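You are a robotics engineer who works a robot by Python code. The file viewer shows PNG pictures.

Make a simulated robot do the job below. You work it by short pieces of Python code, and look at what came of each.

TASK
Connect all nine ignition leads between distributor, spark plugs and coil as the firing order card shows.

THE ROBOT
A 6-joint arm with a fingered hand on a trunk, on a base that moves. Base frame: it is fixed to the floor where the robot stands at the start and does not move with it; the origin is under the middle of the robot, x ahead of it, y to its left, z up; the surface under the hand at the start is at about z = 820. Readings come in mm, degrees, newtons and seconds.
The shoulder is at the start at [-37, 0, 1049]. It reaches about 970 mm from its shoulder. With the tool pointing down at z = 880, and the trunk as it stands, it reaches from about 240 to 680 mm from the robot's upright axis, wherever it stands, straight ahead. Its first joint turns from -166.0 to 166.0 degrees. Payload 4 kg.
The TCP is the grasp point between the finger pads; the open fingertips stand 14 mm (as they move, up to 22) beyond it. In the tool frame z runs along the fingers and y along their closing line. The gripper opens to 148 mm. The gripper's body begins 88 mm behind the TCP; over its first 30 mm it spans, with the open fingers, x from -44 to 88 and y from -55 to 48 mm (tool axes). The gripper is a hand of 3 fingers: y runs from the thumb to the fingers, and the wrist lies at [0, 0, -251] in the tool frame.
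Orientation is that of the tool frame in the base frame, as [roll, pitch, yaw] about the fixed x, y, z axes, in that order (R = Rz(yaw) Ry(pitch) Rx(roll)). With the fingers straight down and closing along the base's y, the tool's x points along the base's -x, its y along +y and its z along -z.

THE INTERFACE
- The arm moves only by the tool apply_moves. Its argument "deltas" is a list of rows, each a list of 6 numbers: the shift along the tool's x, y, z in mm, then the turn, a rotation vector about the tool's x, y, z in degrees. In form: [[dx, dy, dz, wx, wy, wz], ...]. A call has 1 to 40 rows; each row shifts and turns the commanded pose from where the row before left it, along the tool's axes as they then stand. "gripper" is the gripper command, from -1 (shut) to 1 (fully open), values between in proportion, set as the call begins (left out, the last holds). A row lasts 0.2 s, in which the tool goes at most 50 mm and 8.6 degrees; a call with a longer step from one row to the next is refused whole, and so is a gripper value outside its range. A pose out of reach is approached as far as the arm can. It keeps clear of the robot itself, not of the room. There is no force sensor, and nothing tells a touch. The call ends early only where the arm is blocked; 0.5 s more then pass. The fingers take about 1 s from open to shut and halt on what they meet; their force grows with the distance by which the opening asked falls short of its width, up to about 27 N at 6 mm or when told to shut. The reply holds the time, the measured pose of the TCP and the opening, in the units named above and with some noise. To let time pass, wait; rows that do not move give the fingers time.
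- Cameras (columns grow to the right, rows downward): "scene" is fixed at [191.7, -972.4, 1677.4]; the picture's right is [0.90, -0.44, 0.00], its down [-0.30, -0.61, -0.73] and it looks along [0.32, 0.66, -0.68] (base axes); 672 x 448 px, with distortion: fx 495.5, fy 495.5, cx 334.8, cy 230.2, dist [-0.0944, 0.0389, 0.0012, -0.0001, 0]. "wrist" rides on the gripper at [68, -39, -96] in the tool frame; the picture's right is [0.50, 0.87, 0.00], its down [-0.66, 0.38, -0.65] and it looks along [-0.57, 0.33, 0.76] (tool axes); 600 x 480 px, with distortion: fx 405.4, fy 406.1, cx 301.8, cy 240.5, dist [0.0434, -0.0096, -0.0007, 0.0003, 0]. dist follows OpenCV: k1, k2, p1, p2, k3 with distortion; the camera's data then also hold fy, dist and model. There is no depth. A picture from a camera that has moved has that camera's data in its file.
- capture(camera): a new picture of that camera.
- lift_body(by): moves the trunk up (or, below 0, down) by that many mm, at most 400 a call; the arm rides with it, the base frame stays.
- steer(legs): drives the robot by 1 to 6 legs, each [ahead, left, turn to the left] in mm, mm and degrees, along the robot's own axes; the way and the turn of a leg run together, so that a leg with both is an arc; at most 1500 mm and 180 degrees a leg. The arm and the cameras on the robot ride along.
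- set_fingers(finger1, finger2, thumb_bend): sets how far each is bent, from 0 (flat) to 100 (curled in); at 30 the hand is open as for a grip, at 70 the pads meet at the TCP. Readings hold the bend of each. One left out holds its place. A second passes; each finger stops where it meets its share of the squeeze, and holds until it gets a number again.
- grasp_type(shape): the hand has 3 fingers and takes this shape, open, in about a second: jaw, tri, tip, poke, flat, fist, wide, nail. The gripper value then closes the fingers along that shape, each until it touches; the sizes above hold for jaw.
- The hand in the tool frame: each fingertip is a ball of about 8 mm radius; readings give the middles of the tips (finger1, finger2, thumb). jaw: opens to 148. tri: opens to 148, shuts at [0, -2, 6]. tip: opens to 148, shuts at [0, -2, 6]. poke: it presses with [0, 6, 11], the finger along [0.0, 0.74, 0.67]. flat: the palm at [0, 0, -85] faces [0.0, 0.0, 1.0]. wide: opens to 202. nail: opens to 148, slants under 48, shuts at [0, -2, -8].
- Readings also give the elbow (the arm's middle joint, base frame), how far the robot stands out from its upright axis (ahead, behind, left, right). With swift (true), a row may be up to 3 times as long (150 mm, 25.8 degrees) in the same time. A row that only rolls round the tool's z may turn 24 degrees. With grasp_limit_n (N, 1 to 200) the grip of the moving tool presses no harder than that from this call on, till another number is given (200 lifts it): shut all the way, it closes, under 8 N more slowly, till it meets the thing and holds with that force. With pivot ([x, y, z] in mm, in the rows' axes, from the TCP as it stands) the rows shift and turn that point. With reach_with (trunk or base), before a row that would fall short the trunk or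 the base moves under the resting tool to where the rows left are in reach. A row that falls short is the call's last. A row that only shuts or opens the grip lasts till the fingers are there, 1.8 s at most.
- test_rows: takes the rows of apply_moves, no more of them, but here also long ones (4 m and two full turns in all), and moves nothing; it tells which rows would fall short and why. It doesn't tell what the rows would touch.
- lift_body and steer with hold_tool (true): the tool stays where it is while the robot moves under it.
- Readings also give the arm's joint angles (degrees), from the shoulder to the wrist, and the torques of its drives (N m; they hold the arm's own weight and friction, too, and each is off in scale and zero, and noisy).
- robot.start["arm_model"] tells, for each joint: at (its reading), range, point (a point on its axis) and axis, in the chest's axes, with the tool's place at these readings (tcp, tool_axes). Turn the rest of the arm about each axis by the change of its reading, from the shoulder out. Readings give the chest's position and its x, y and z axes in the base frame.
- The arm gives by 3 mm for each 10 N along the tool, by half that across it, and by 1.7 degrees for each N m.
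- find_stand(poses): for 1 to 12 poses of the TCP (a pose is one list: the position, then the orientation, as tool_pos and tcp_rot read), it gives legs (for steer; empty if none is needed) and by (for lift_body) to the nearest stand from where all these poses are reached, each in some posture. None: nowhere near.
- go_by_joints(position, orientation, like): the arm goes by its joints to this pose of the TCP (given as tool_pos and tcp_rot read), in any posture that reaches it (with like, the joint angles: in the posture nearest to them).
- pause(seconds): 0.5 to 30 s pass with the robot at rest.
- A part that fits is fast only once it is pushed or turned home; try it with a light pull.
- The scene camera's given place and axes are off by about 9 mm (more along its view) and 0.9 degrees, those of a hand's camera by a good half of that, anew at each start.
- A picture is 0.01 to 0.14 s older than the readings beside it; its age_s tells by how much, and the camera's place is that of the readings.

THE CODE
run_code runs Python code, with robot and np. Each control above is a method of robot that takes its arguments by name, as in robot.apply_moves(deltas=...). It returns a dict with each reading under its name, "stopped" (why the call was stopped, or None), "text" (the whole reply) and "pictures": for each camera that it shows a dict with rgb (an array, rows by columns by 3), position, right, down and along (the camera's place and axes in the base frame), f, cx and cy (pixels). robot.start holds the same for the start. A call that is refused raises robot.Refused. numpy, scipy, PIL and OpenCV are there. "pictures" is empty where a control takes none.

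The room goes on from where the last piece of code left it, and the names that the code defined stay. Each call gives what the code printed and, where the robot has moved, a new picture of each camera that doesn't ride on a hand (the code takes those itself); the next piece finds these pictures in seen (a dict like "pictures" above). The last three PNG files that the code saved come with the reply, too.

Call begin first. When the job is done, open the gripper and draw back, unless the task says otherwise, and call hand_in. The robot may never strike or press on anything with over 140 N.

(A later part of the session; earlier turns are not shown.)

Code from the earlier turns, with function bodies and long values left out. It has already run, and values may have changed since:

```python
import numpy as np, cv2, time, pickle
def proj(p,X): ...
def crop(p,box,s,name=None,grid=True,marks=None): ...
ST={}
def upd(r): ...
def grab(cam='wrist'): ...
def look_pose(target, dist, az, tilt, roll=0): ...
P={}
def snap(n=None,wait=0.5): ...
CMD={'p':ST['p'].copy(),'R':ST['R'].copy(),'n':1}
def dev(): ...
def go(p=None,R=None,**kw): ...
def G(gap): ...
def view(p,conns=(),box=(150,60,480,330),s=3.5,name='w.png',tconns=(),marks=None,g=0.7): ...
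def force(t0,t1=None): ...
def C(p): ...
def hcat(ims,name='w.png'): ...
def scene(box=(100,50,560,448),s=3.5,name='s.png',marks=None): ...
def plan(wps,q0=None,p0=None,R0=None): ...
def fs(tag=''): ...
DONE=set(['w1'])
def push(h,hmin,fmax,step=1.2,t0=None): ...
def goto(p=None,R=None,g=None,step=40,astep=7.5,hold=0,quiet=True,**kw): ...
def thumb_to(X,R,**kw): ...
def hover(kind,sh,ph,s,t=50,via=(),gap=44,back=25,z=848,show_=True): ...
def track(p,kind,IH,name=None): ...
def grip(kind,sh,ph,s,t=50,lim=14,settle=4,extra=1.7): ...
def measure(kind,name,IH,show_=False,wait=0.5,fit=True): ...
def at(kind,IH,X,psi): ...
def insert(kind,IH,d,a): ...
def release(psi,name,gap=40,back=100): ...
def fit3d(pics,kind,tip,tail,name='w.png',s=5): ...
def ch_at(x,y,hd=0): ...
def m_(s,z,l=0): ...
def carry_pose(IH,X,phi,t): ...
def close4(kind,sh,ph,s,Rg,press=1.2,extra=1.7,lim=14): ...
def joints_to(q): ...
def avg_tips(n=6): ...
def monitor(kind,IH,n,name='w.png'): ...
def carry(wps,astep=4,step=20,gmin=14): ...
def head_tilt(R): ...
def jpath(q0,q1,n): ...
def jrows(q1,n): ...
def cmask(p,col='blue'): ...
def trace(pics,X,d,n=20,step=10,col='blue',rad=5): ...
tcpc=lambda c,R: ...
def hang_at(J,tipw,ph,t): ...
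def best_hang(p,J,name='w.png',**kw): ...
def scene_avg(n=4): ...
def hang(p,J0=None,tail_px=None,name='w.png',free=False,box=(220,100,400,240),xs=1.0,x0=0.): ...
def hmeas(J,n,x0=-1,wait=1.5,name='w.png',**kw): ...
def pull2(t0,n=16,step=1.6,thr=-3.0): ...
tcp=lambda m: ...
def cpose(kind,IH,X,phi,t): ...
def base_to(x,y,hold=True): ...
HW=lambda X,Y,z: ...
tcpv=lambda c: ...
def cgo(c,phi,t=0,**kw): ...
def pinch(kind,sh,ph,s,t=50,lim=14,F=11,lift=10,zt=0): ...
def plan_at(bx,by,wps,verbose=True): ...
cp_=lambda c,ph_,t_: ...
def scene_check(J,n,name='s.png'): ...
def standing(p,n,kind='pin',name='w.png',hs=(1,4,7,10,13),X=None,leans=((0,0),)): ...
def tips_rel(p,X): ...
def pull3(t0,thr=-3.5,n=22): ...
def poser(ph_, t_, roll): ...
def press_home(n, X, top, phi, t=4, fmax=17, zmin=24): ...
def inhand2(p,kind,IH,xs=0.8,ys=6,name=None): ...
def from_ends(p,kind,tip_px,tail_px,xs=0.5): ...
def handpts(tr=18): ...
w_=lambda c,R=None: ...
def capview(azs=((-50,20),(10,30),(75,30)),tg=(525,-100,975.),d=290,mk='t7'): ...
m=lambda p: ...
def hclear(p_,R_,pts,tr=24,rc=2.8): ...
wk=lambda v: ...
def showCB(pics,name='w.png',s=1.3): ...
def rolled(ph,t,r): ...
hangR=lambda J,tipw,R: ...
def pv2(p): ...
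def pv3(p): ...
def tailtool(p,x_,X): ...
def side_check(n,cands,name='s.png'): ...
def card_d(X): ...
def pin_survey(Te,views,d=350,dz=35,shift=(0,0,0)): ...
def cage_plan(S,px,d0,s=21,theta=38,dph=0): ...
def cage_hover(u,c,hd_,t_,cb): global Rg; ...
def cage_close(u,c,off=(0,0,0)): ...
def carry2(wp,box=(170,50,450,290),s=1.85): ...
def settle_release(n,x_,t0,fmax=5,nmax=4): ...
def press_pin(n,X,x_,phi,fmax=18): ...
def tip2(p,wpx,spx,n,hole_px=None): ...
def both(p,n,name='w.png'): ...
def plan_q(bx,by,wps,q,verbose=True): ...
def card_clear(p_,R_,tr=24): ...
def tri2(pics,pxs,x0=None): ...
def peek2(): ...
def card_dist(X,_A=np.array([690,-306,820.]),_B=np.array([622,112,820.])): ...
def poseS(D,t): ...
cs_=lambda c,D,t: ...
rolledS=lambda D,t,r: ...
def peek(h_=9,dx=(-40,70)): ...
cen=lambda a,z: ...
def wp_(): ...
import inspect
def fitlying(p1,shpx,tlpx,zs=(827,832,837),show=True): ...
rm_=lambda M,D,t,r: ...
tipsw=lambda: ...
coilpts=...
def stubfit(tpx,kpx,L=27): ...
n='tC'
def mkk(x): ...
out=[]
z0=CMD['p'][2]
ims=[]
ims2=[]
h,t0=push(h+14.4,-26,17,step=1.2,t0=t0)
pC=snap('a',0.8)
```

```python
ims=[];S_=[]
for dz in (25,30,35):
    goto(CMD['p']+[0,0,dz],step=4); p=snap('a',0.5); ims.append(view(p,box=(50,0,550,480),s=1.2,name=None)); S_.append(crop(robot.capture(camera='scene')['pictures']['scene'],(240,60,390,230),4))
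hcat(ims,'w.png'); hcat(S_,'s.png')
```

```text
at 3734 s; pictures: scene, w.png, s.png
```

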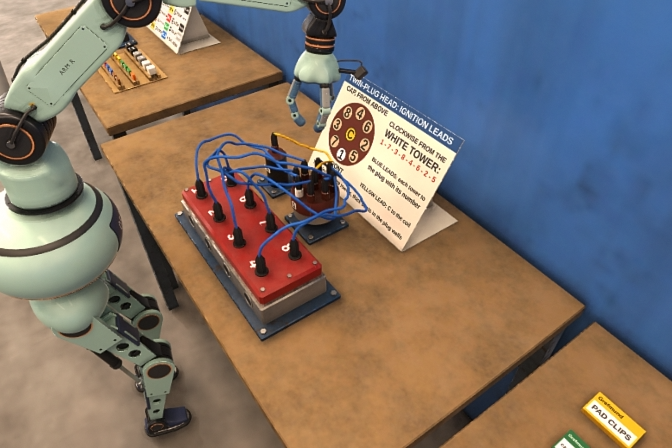

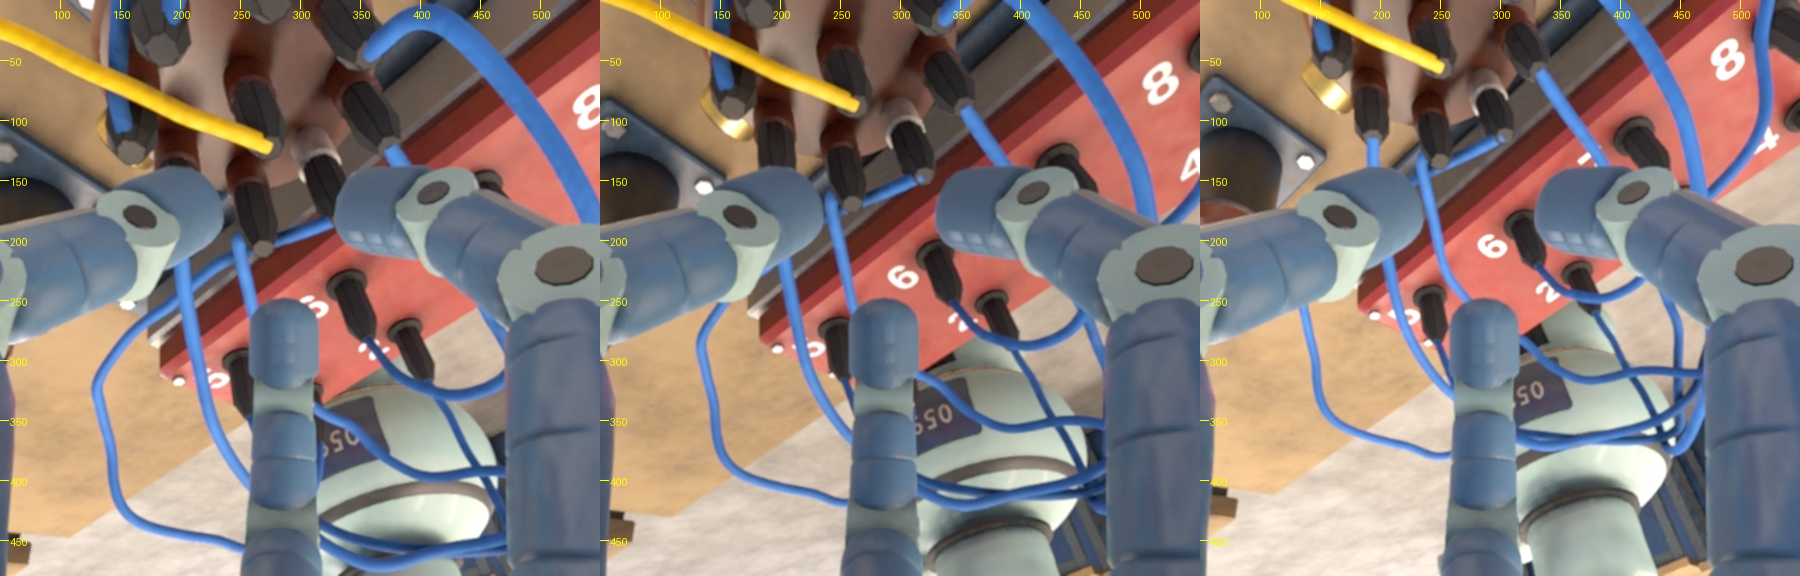

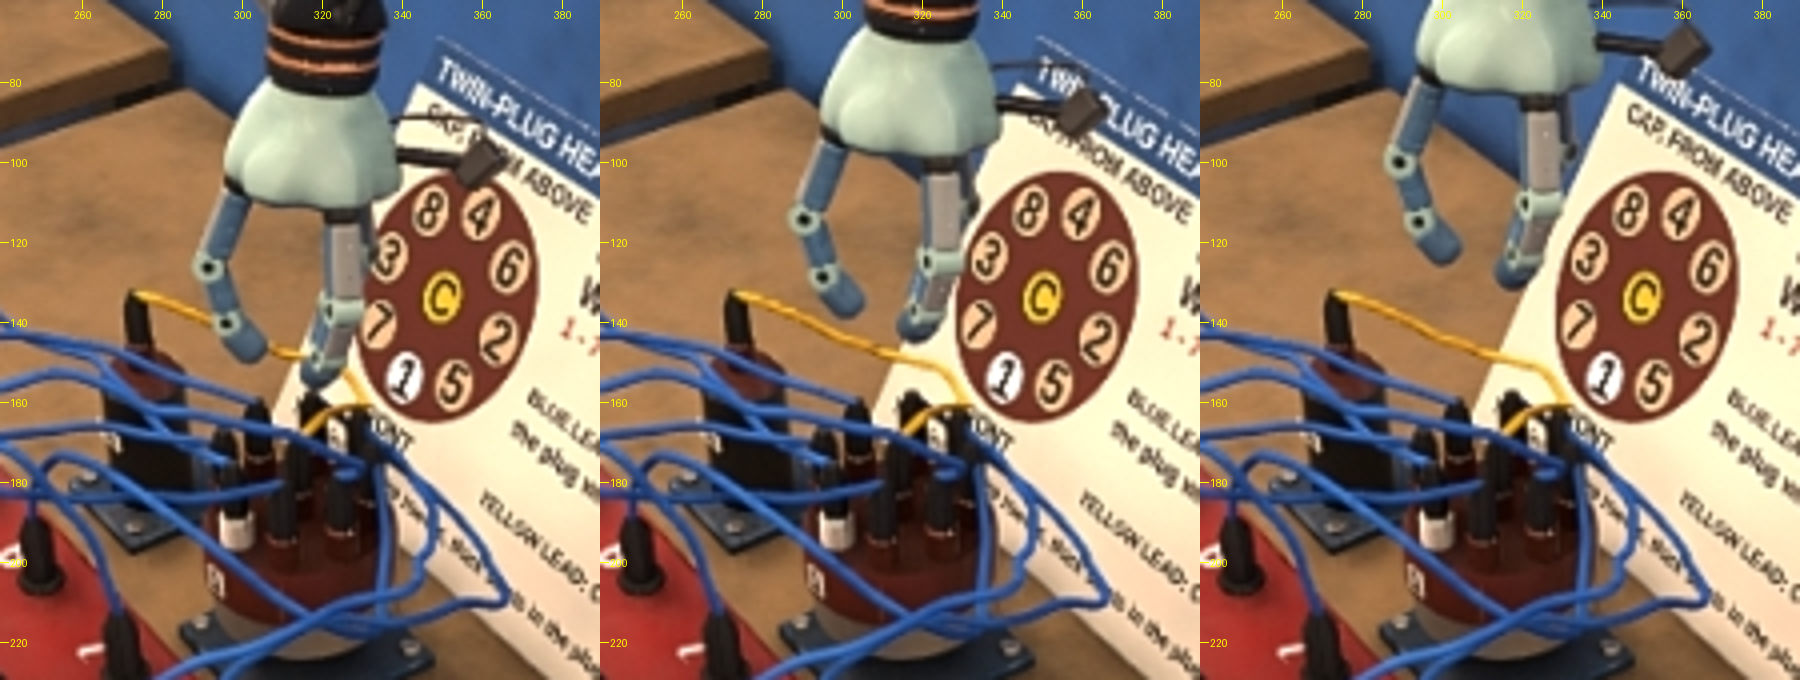

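```python
goto(CMD['p']+[0,0,60],step=10,g=1)
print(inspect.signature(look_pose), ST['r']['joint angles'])
for az in (-150,-120,-90,-45,0,45,90,150,180):
    w=look_pose(np.array([480,-110,960.]),360,az,15); cam=w[0]+w[1]@np.array([68,-39,-96.])
    print(az,w[0].round(),cam.round(),(w[1]@np.array([-0.57,0.33,0.76])).round(2),w[1][:,2].round(2), round(min((w[0]+w[1]@x)[2]-r for x,r in handpts(82))))
```

```text
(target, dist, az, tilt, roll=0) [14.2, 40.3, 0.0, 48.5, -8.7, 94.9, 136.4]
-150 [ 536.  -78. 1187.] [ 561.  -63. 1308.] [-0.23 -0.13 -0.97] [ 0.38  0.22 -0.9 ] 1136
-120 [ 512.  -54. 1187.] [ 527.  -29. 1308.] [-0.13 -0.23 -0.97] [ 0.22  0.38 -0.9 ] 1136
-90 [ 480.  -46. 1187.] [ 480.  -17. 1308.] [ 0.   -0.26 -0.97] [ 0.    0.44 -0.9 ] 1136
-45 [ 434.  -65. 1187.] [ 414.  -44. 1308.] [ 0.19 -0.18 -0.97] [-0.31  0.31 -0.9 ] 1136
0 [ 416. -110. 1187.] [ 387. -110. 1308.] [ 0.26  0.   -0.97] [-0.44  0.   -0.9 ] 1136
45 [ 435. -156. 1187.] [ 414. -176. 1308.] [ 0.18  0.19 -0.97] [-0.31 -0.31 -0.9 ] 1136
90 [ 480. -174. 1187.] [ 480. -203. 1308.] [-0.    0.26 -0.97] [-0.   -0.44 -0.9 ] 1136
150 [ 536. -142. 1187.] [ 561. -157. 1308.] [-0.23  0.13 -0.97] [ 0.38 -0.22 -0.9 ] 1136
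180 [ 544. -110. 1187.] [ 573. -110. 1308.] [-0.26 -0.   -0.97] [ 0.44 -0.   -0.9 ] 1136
at 3736 s; pictures: scene
```

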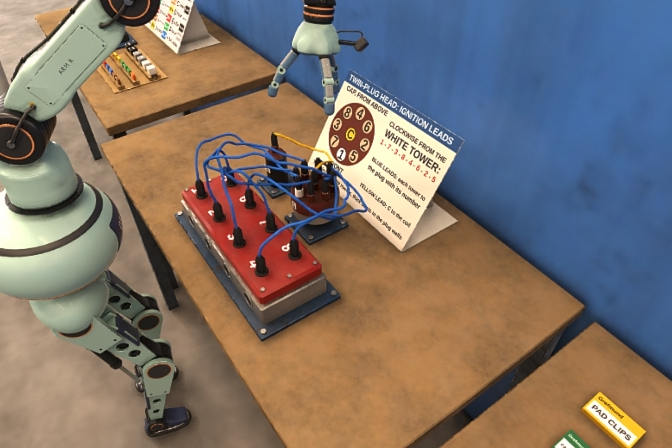

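```python
lowz=lambda w,tr=82:min((w[0]+w[1]@x)[2]-r for x,r in handpts(tr))
SV={}
wp={'o180':look_pose(np.array([460,-110,960.]),400,185,12),'o225':look_pose(np.array([470,-110,960.]),400,230,25),'o270':look_pose(np.array([450,-110,960.]),420,275,22)}
print([(k,round(lowz(w)),round(card_clear(*w,82))) for k,w in wp.items()])
ok,q=plan(list(wp.values()))
if ok:
  for k,w in wp.items():
    go(*w,step=20,astep=5); SV[k]=snap('sv',0.7)
  for k,nm in zip(wp,('w.png','s.png','t.png')): view(SV[k],box=(0,0,600,480),s=1.8,name=nm,g=0.8)
```

```text
[('o180', 1175, 281), ('o225', 1171, 204), ('o270', 1191, 303)]
path: margin 27 jump 9 min|q5| 48 end [25.  8.  0. 96. 21. 48. 79.]
path: margin 43 jump 4 min|q5| 50 end [16. 21.  0. 77. 16. 72. 50.]
path: margin 30 jump 6 min|q5| 73 end [18. 12.  0. 87. 19. 85.  4.]
at 3745 s; pictures: scene, w.png, s.png, t.png
```

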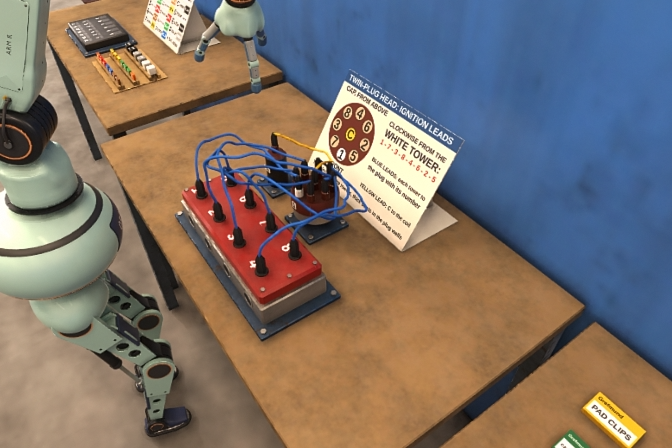

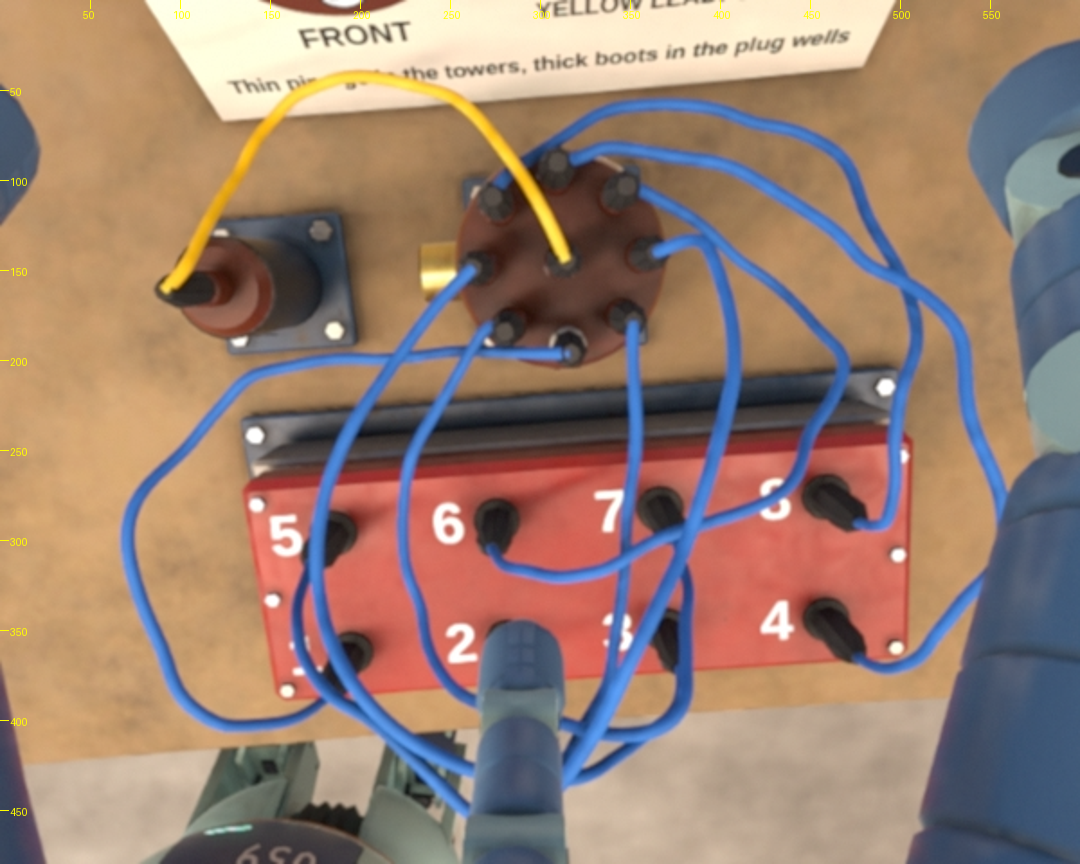

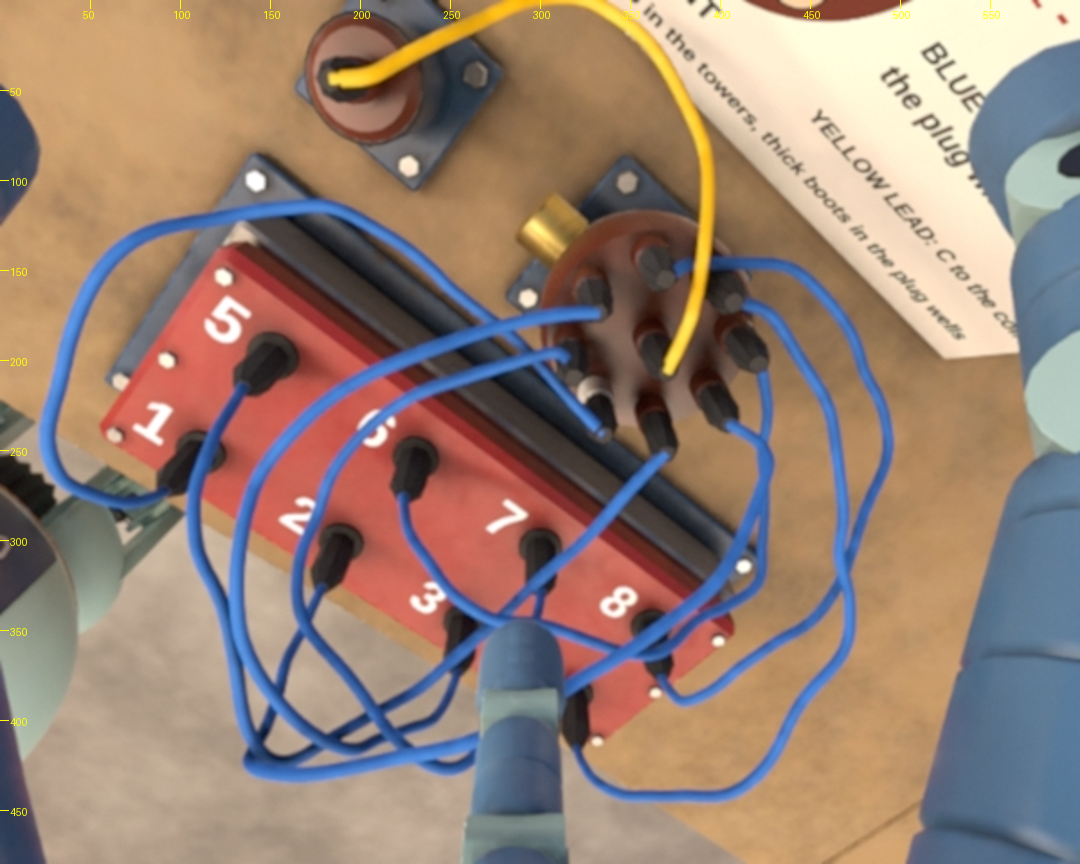

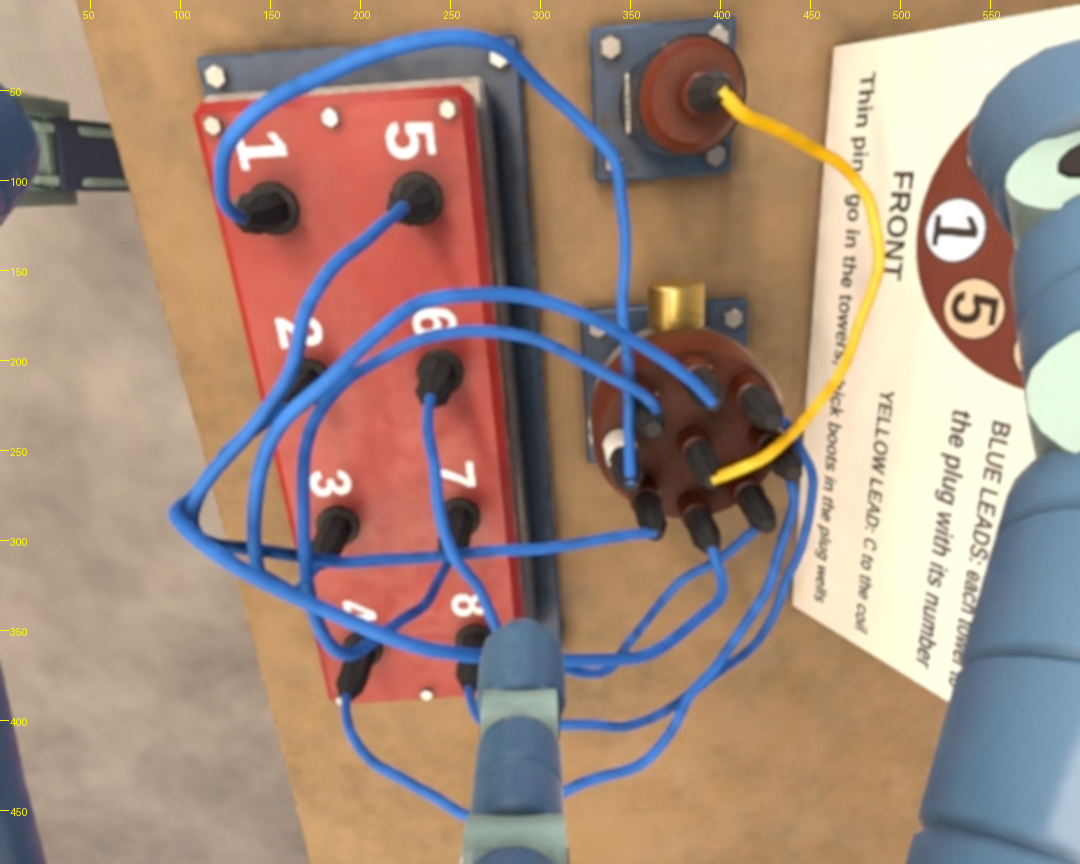

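```python
wp={'o315':look_pose(np.array([380,-110,1000.]),380,320,8),'o0':look_pose(np.array([350,-110,1000.]),380,365,3),'o45':look_pose(np.array([360,-110,1000.]),380,410,18)}
print([(k,round(lowz(w)),round(card_clear(*w,82)),w[0].round()) for k,w in wp.items()])
ok,q=plan(list(wp.values()))
if ok:
  for k,w in wp.items():
    go(*w,step=20,astep=5); SV[k]=snap('sv',0.7)
  for k,nm in zip(wp,('w.png','s.png','t.png')): view(SV[k],box=(0,0,600,480),s=1.8,name=nm,g=0.8)
```

```text
[('o315', 1194, 392, array([ 350.,  -85., 1253.])), ('o0', 1191, 384, array([ 333., -112., 1256.])), ('o45', 1195, 432, array([ 307., -173., 1243.]))]
path: margin 4 jump 6 min|q5| 88 end [ 28.  20.   0.  77.   9. 111. -48.]
path: margin 1 jump 4 min|q5| 112 end [ 19.  20.   0.  78. -14. 112. -86.]
path: margin 6 jump 6 min|q5| 81 end [  25.    3.    0.   99.  -20.   81. -130.]
at 3745 s; pictures: none, as the robot has not moved
```

```python
for az,tl,tg,d_ in [(310,25,(400,-110,1000),360),(320,20,(420,-110,1000),350),(365,18,(420,-110,1000),340),(365,25,(430,-110,1000),350),(410,25,(400,-110,1000),350),(410,32,(400,-110,1000),360)]:
    w=look_pose(np.array(tg,float),d_,az,tl); print(az,tl,round(lowz(w)),w[0].round(),end=' '); plan([w]) if az<400 else plan([look_pose(np.array([420,-110,1000.]),340,365,18),w])
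```

```text
310 25 1174 [ 334.  -31. 1213.] path: margin 29 jump 6 min|q5| 85 end [ 22.   3.   0. 102.   9.  85. -34.]
320 20 1167 [ 358.  -58. 1211.] path: margin 22 jump 6 min|q5| 86 end [ 24.  12.   0.  91.   7.  93. -45.]
365 18 1157 [ 350. -116. 1204.] path: margin 18 jump 5 min|q5| 87 end [ 22.  15.   0.  89.  -9.  93. -86.]
365 25 1165 [ 332. -119. 1203.] path: margin 23 jump 5 min|q5| 85 end [ 25.   8.   0.  97.  -6.  85. -89.]
410 25 1165 [ 337. -186. 1203.] path: margin 18 jump 5 min|q5| 87 end [ 22.  15.   0.  89.  -9.  93. -86.]
path: margin 24 jump 6 min|q5| 74 end [  28.    7.    0.   98.  -14.   74. -134.]
410 32 1170 [ 318. -208. 1198.] path: margin 18 jump 5 min|q5| 87 end [ 22.  15.   0.  89.  -9.  93. -86.]
path: margin 25 jump 7 min|q5| 71 end [  36.    6.    0.  100.   -7.   71. -144.]
at 3745 s; pictures: none, as the robot has not moved
```

```python
wp={'o315':look_pose(np.array([400,-110,1000.]),360,310,25),'o0':look_pose(np.array([400,-110,1000.]),350,365,22),'o45':look_pose(np.array([380,-110,1000.]),360,410,30)}
ok,q=plan(list(wp.values()))
if ok:
  for k,w in wp.items():
    go(*w,step=20,astep=5); SV[k]=snap('sv',0.7)
  for k,nm in zip(wp,('w.png','s.png','t.png')): view(SV[k],box=(0,0,600,480),s=1.8,name=nm,g=0.8)
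```

```text
path: margin 29 jump 6 min|q5| 85 end [ 22.   3.   0. 102.   9.  85. -34.]
path: margin 26 jump 5 min|q5| 86 end [ 25.   7.   0.  98.  -7.  87. -89.]
path: margin 29 jump 7 min|q5| 71 end [  36.    4.    0.  102.   -9.   71. -143.]
at 3755 s; pictures: scene, w.png, s.png, t.png
```

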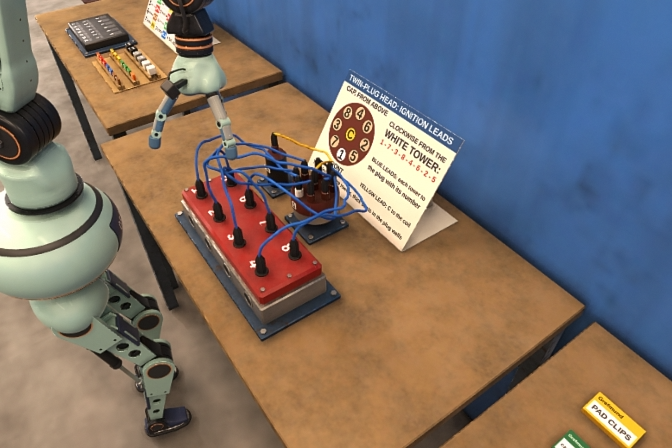

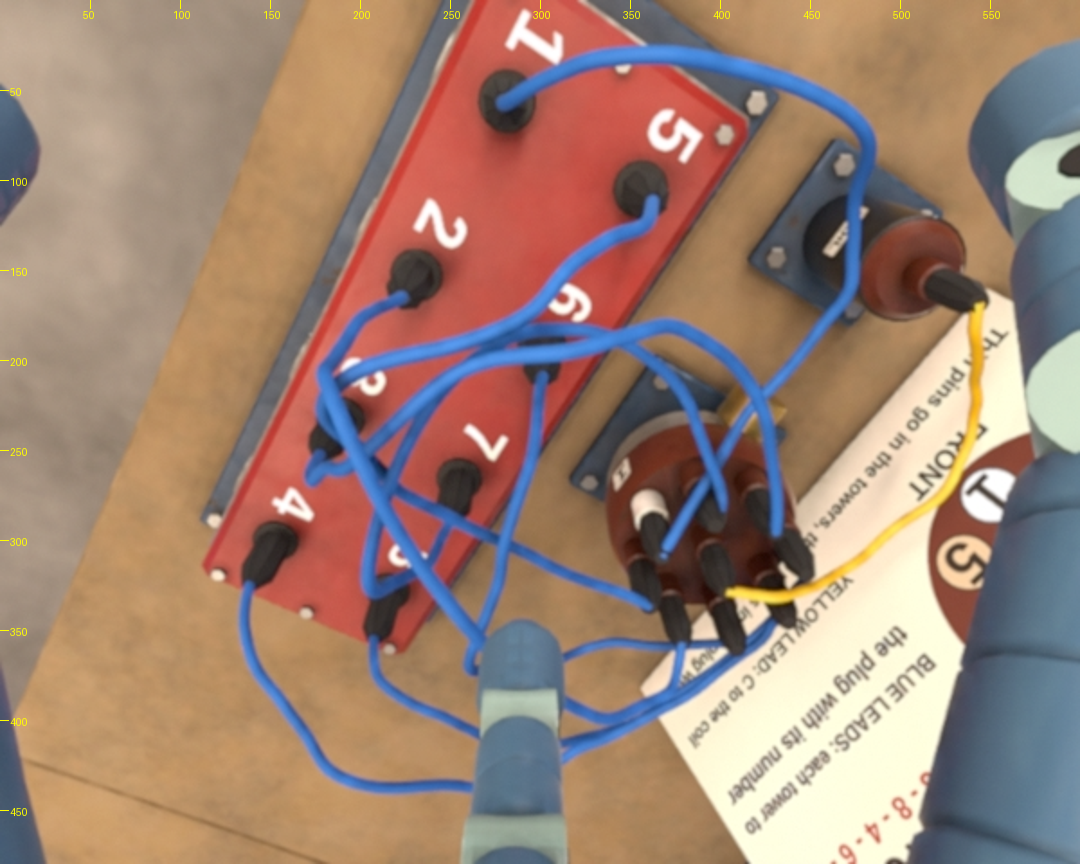

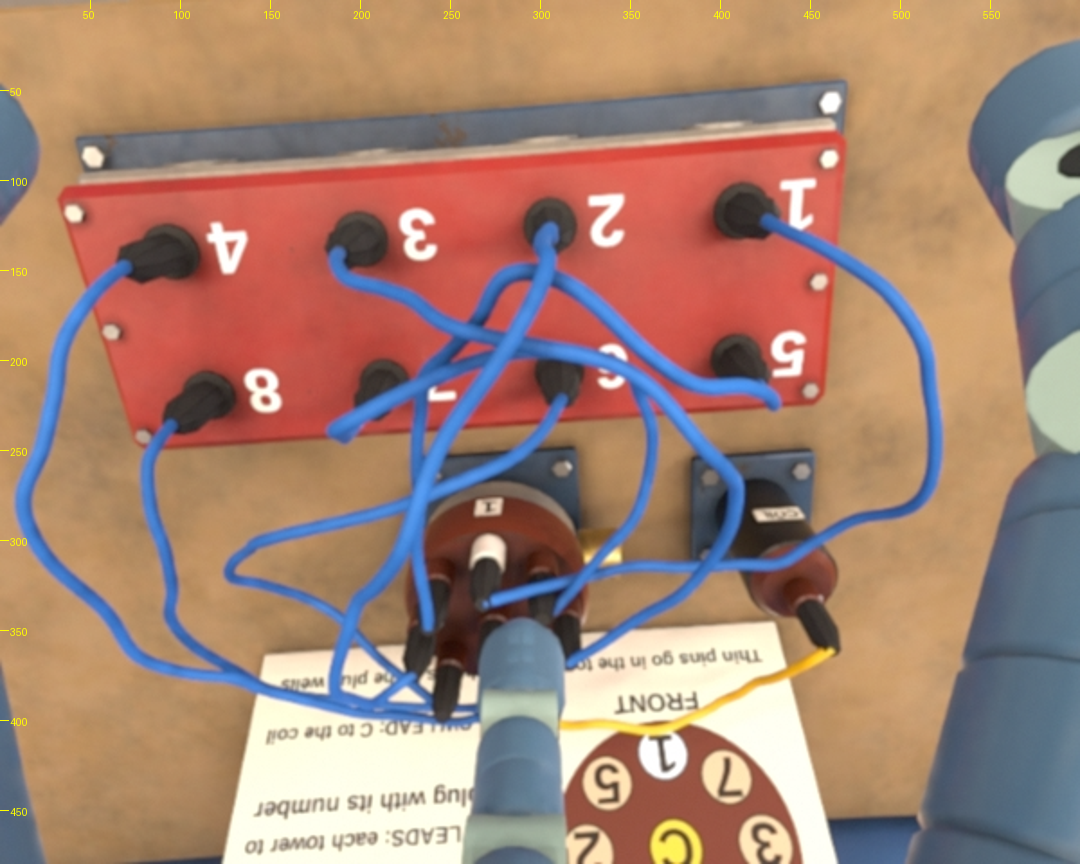

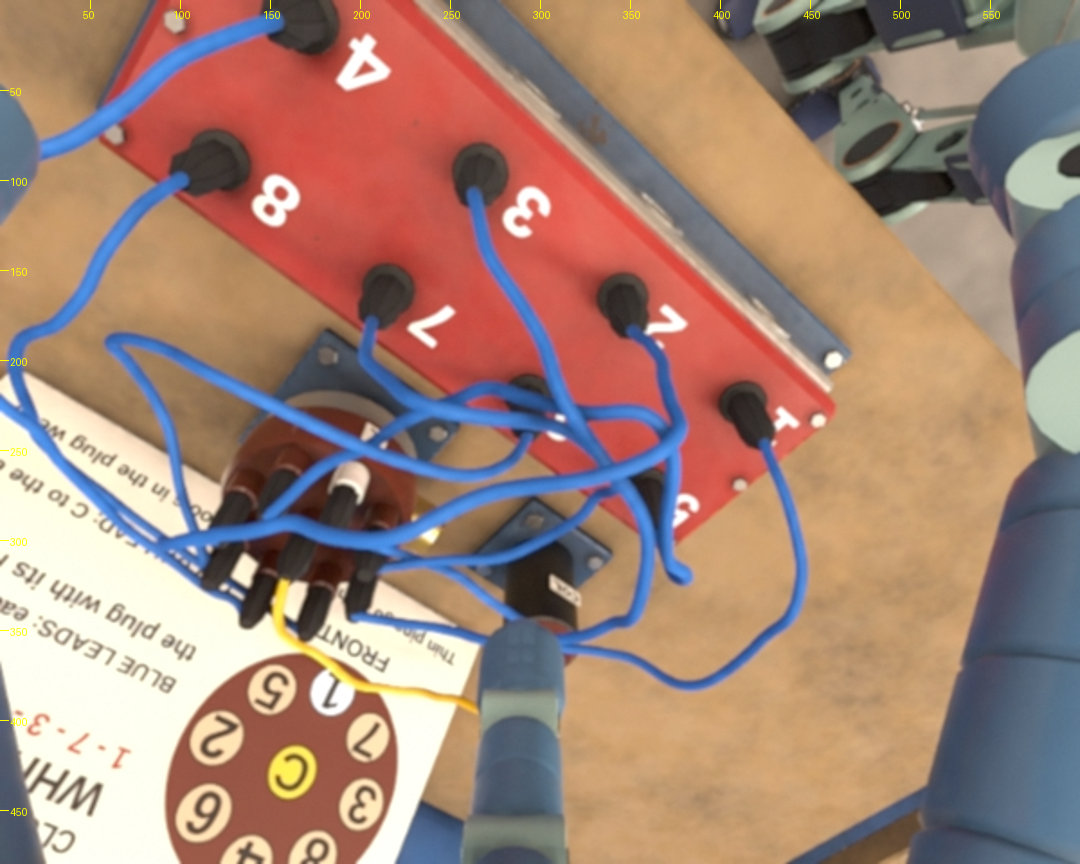

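```python
cands=[]
for az,tl,d_,tg in [(420,58,340,(550,-120,965)),(430,60,350,(550,-120,965)),(410,55,350,(550,-120,965)),(280,58,350,(550,-120,965)),(260,58,350,(550,-120,965)),(300,58,350,(550,-120,965))]:
    w=look_pose(np.array(tg,float),d_,az,tl); print(az,tl,round(lowz(w)),w[0].round(),round(card_clear(*w,82)),end=' ')
    if az>400: plan([(w[0]*[1,1,0]+[0,0,1200],w[1]),w])
    else: print()
print(ST['r']['robot x, y, heading'],ST['r']['trunk travel left (down, up)'])
# heights of loops on the right side
S=[SV['o180'],SV['o225'],SV['o270'],SV['o315'],SV['o0']]
for k,d0 in (('w4',[0,-.3,1]),('w8',[0,-.3,1])):
    c_=trace(S,P[k]+[0,0,48],d0,n=40,col='blue'); print(k,[tuple(int(v) for v in x) for x in c_[::4]])
```

```text
420 58 1049 [ 458. -280. 1077.] 278 path: margin 6 jump 10 min|q5| 72 end [  45.   34.    0.   59.   20.   88. -166.]
path: margin 0 jump 5 min|q5| 71 end [  44.   38.    0.   73.   21.   71. -172.]
430 60 1046 [ 483. -306. 1075.] 249 path: margin -0 jump 16 min|q5| 72 end [  45.   47.    0.   35.   21.  102. -172.]
path: margin -7 jump 8 min|q5| 82 end [  44.   47.    0.   56.   21.   82. -179.]
410 55 1066 [ 430. -264. 1092.] 296 path: margin 14 jump 7 min|q5| 72 end [  44.   25.    0.   73.   18.   80. -158.]
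path: margin 10 jump 4 min|q5| 65 end [  44.   29.    0.   85.   19.   65. -162.]
280 58 1054 [ 516.   71. 1082.] 143 
260 58 1054 [ 583.   71. 1082.] 72 
300 58 1054 [ 453.   48. 1082.] 221 
[-7.4, 72.3, -0.0] [-312.0, 5.0]
w4 [(348, -303, 975), (368, -310, 1010), (403, -311, 1030), (441, -320, 1040), (481, -309, 1033), (518, -297, 1024), (549, -279, 1007), (570, -247, 992), (591, -216, 978), (602, -178, 971), (604, -137, 974)]
w8 [(426, -290, 975), (453, -286, 1007), (496, -283, 1003), (535, -288, 992), (569, -273, 977), (601, -262, 956), (626, -235, 938), (632, -193, 936), (631, -151, 936), (613, -118, 950)]
at 3755 s; pictures: none, as the robot has not moved
```

```python
tg=np.array([550,-120,965.])
w=look_pose(tg,350,410,53); print(lowz(w))
wp=[(w[0]*[1,1,0]+[0,0,1190],w[1]),w]; ok,q=plan(wp)
if ok:
    for x in wp: go(*x,step=15,astep=4)
    def avgpic(k=5):
        upd(robot.pause(seconds=0.6)); ps=[grab() for i in range(k)]; p=dict(ps[-1]); p['rgb']=np.mean([x['rgb'] for x in ps],0).astype(np.uint8); return p
    SV['r']=p=avgpic(); c=proj(C(p),tg+[0,0,5])
    view(p,box=(c[0]-80,c[1]-60,c[0]+80,c[1]+60),s=7,name='w.png',g=0.55); view(p,box=(0,0,600,480),s=1.5,name='s.png')
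```

```text
1073.7922501869743
path: margin 16 jump 6 min|q5| 72 end [  43.   25.    0.   74.   16.   78. -156.]
path: margin 12 jump 4 min|q5| 65 end [  42.   29.    0.   84.   17.   65. -160.]
at 3759 s; pictures: scene, w.png, s.png
```

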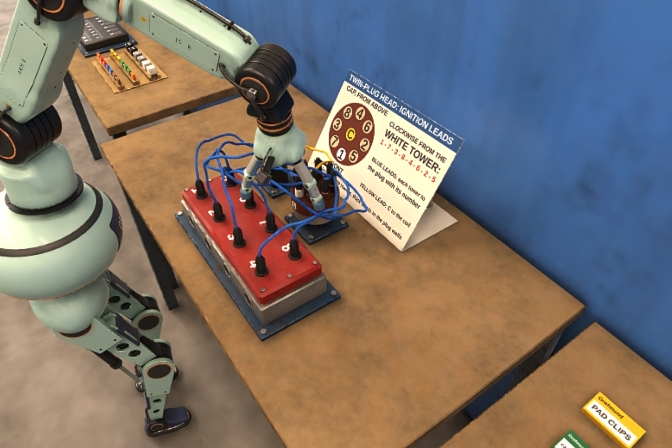

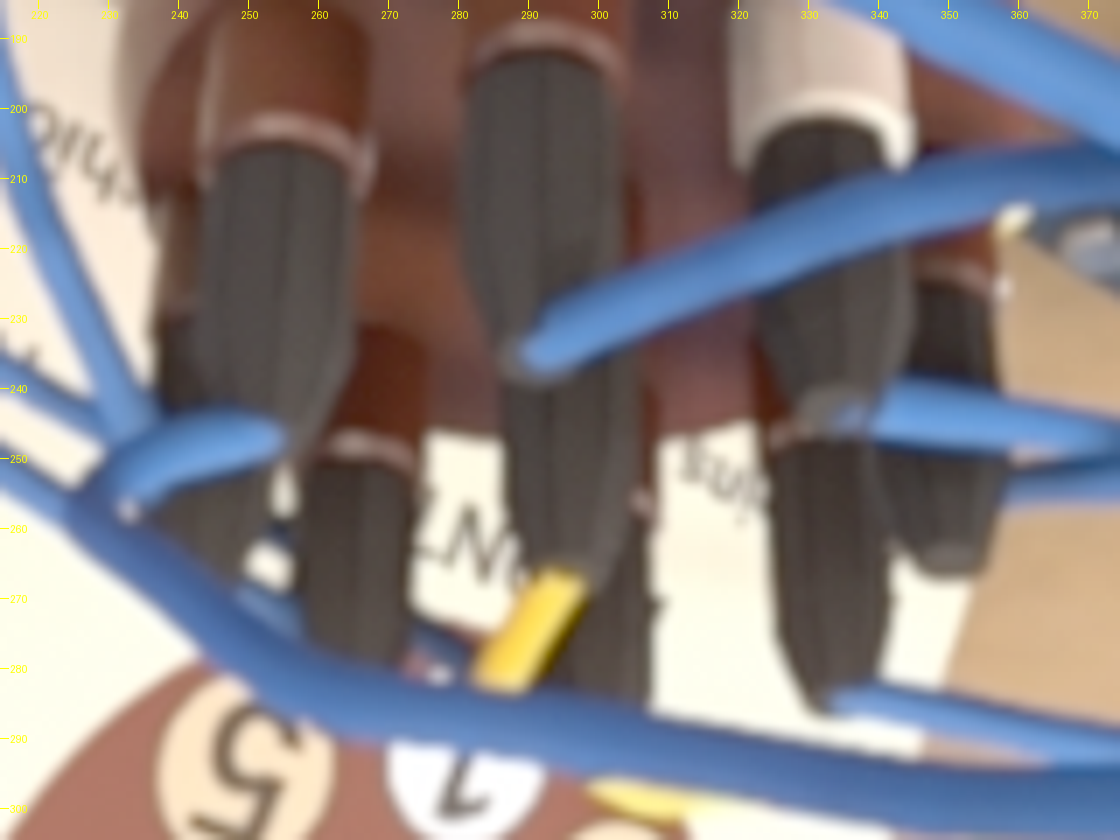

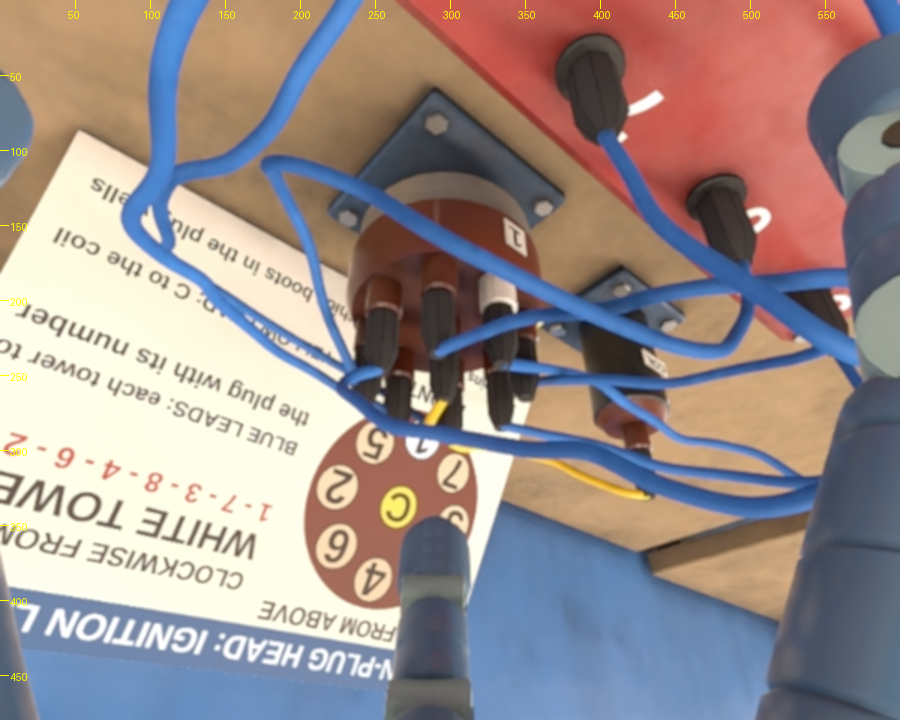

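```python
w0=(CMD['p']*[1,1,0]+[0,0,1205],CMD['R'].copy())
w1=look_pose(np.array([420,-110,1000.]),350,350,27)
w2=look_pose(tg,360,275,54); print(lowz(w1),lowz(w2),card_clear(*w2,82))
wp=[w0,w1,(w2[0]*[1,1,0]+[0,0,1200],w2[1]),w2]; ok,q=plan(wp)
if ok:
    for x in wp: go(*x,step=18,astep=5)
    SV['l']=p=avgpic(); c=proj(C(p),tg+[0,0,5])
    view(p,box=(c[0]-80,c[1]-60,c[0]+80,c[1]+60),s=7,name='w.png',g=0.55); view(p,box=(0,0,600,480),s=1.5,name='s.png')
```

```text
1164.4640241536274 1075.787359589315 134.78318923468785
path: margin 13 jump 4 min|q5| 69 end [  43.   25.    0.   72.   15.   81. -156.]
path: margin 22 jump 7 min|q5| 76 end [ 25.   4.   0. 102.  -2.  83. -75.]
path: margin 33 jump 8 min|q5| 74 end [ -7.  23.   0.  75. -14.  78.  34.]
path: margin 41 jump 5 min|q5| 64 end [ -6.  26.   0.  86. -15.  64.  38.]
at 3770 s; pictures: scene, w.png, s.png
```

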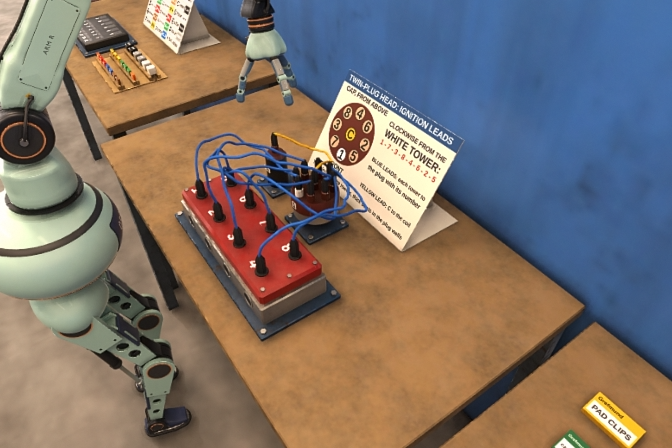

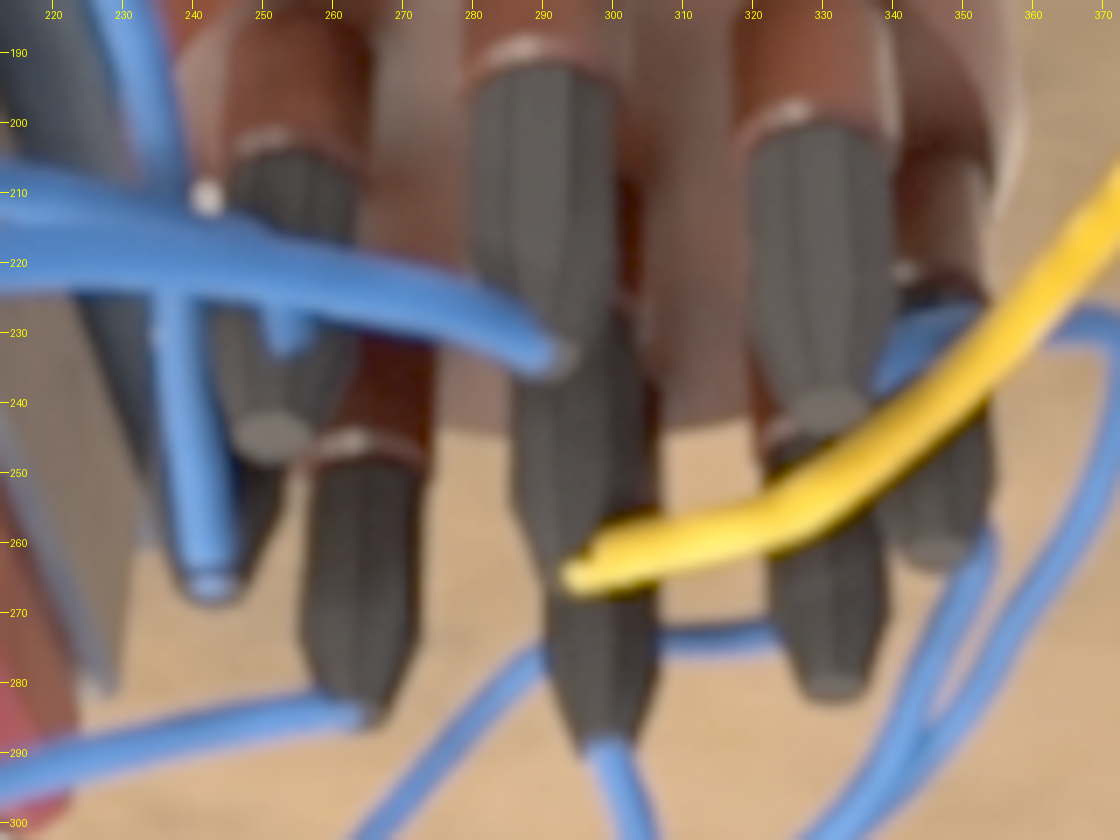

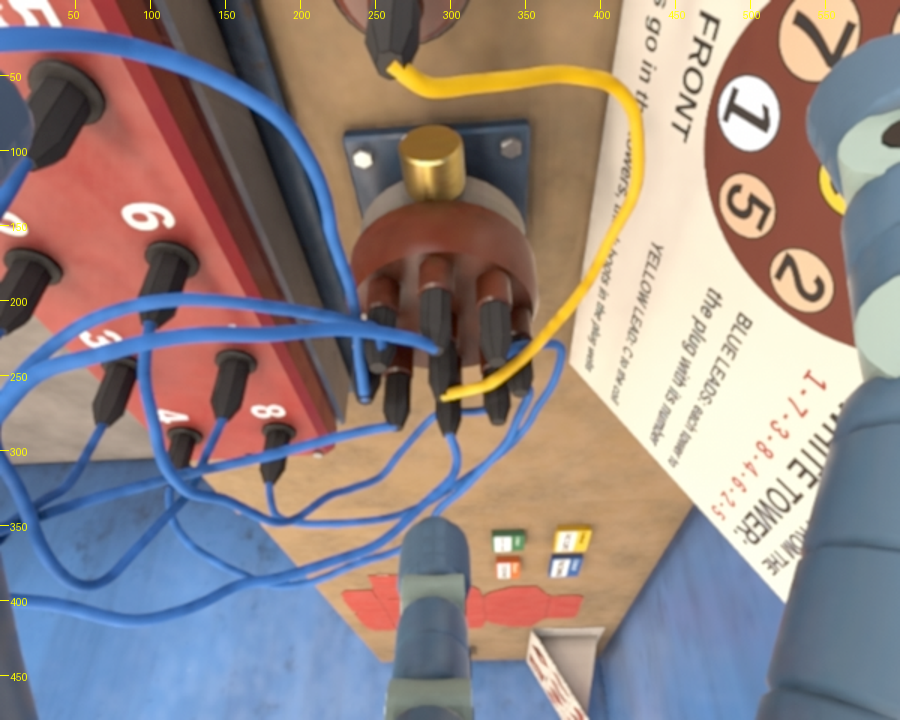

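```python
w2=look_pose(tg,350,254,54); w3=look_pose(np.array([520,67,962.]),300,272,57)
print(lowz(w2),card_clear(*w2,82),lowz(w3),card_clear(*w3,82),hclear(*w3,coilpts,82))
wp=[w2,(w3[0]*[1,1,0]+[0,0,1110],w3[1]),w3]; ok,q=plan(wp)
if ok:
    go(*wp[0],step=15,astep=4); SV['l2']=p=avgpic(); c=proj(C(p),tg+[0,0,5])
    view(p,box=(c[0]-80,c[1]-60,c[0]+80,c[1]+60),s=7,name='w.png',g=0.55)
    for x in wp[1:]: go(*x,step=15,astep=4)
    SV['coil']=p=avgpic(); c=proj(C(p),np.array([520,67,968.]))
    view(p,box=(c[0]-60,c[1]-55,c[0]+60,c[1]+55),s=7,name='s.png',g=0.55)
```

```text
1069.9095070663905 65.60477955552452 1027.8240944915838 181.88272974980816 85.69456204179468
path: margin 36 jump 7 min|q5| 67 end [ -4.  41.   0.  60. -13.  79.  53.]
path: margin 38 jump 4 min|q5| 73 end [-23.  30.   0.  79. -18.  73.  57.]
path: margin 45 jump 4 min|q5| 66 end [-23.  33.   0.  83. -18.  66.  59.]
at 3777 s; pictures: scene, w.png, s.png
```

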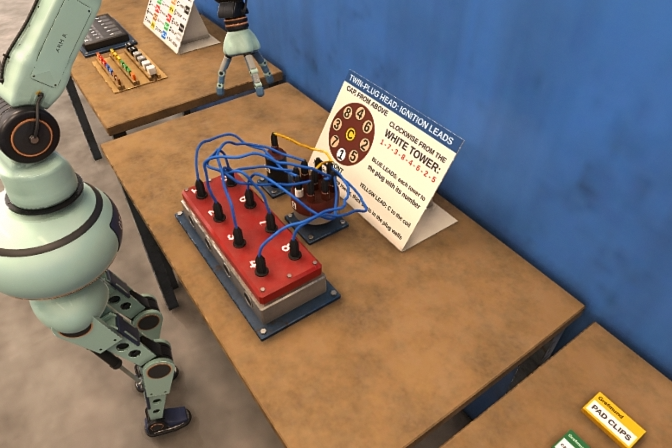

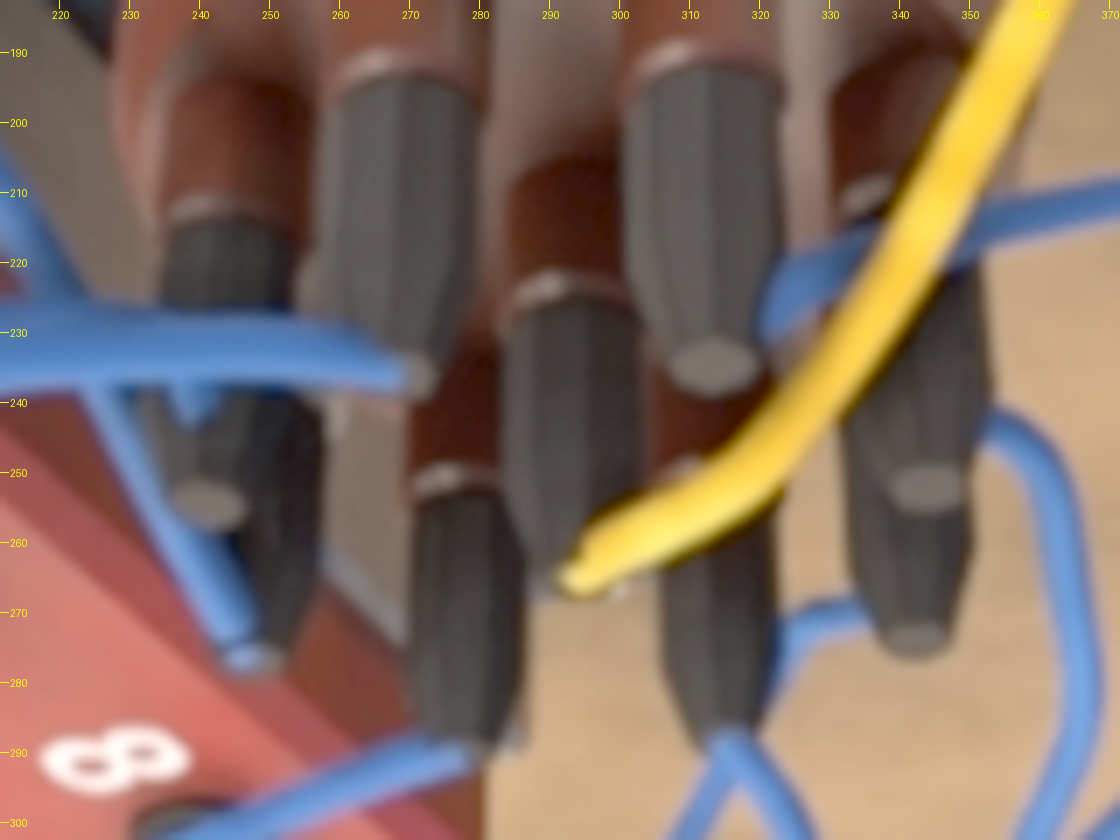

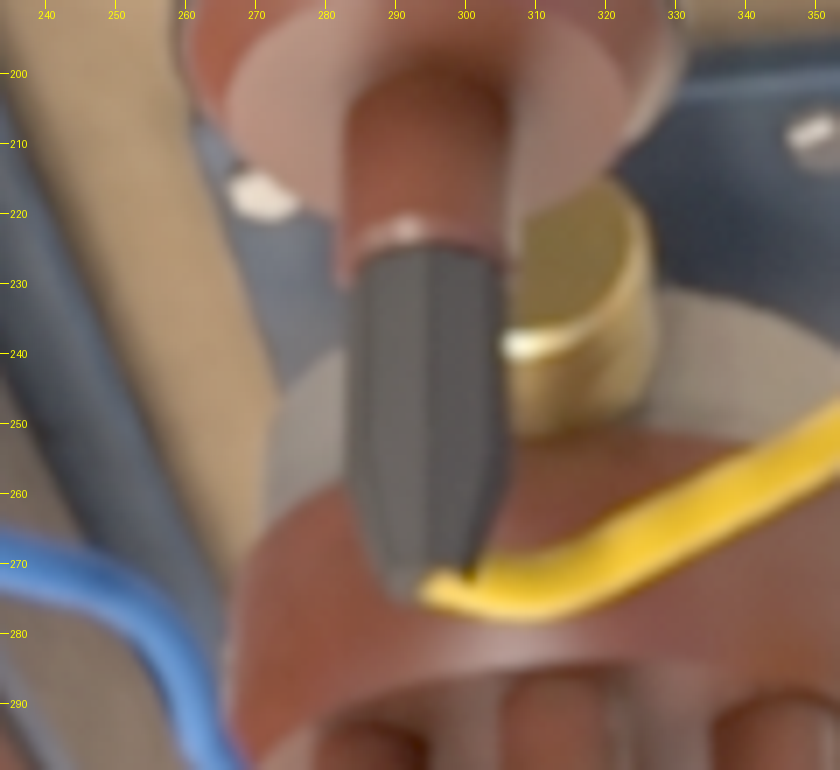

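```python
w4=look_pose(np.array([345,-50,945.]),330,262,55); print(lowz(w4),w4[0].round())
loop1=np.array([(494,-37,970),(484,23,974),(441,63,991),(391,71,1022),(340,60,1040),(310,20,1020)],float)
print(hclear(*w4,loop1,82))
wp=[(CMD['p']*[1,1,0]+[0,0,1150],CMD['R'].copy()),(w4[0]*[1,1,0]+[0,0,1160],w4[1]),(w4[0]+[0,20,25],w4[1])]; ok,q=plan(wp)
print(hclear(*wp[-1],loop1,82))
if ok:
    for x in wp: go(*x,step=15,astep=4)
    SV['wl']=p=avgpic()
    view(p,box=(130,80,470,380),s=3.3,name='w.png',g=0.6)
```

```text
1034.5202326697797 [ 369.  119. 1060.]
31.28571804396144
path: margin 36 jump 4 min|q5| 70 end [-23.  28.   0.  75. -17.  79.  55.]
path: margin 37 jump 6 min|q5| 69 end [-16.   3.   0. 110. -15.  69.  61.]
path: margin 31 jump 4 min|q5| 58 end [-19.  10.   0. 116. -17.  58.  67.]
49.328785992584194
at 3784 s; pictures: scene, w.png
```

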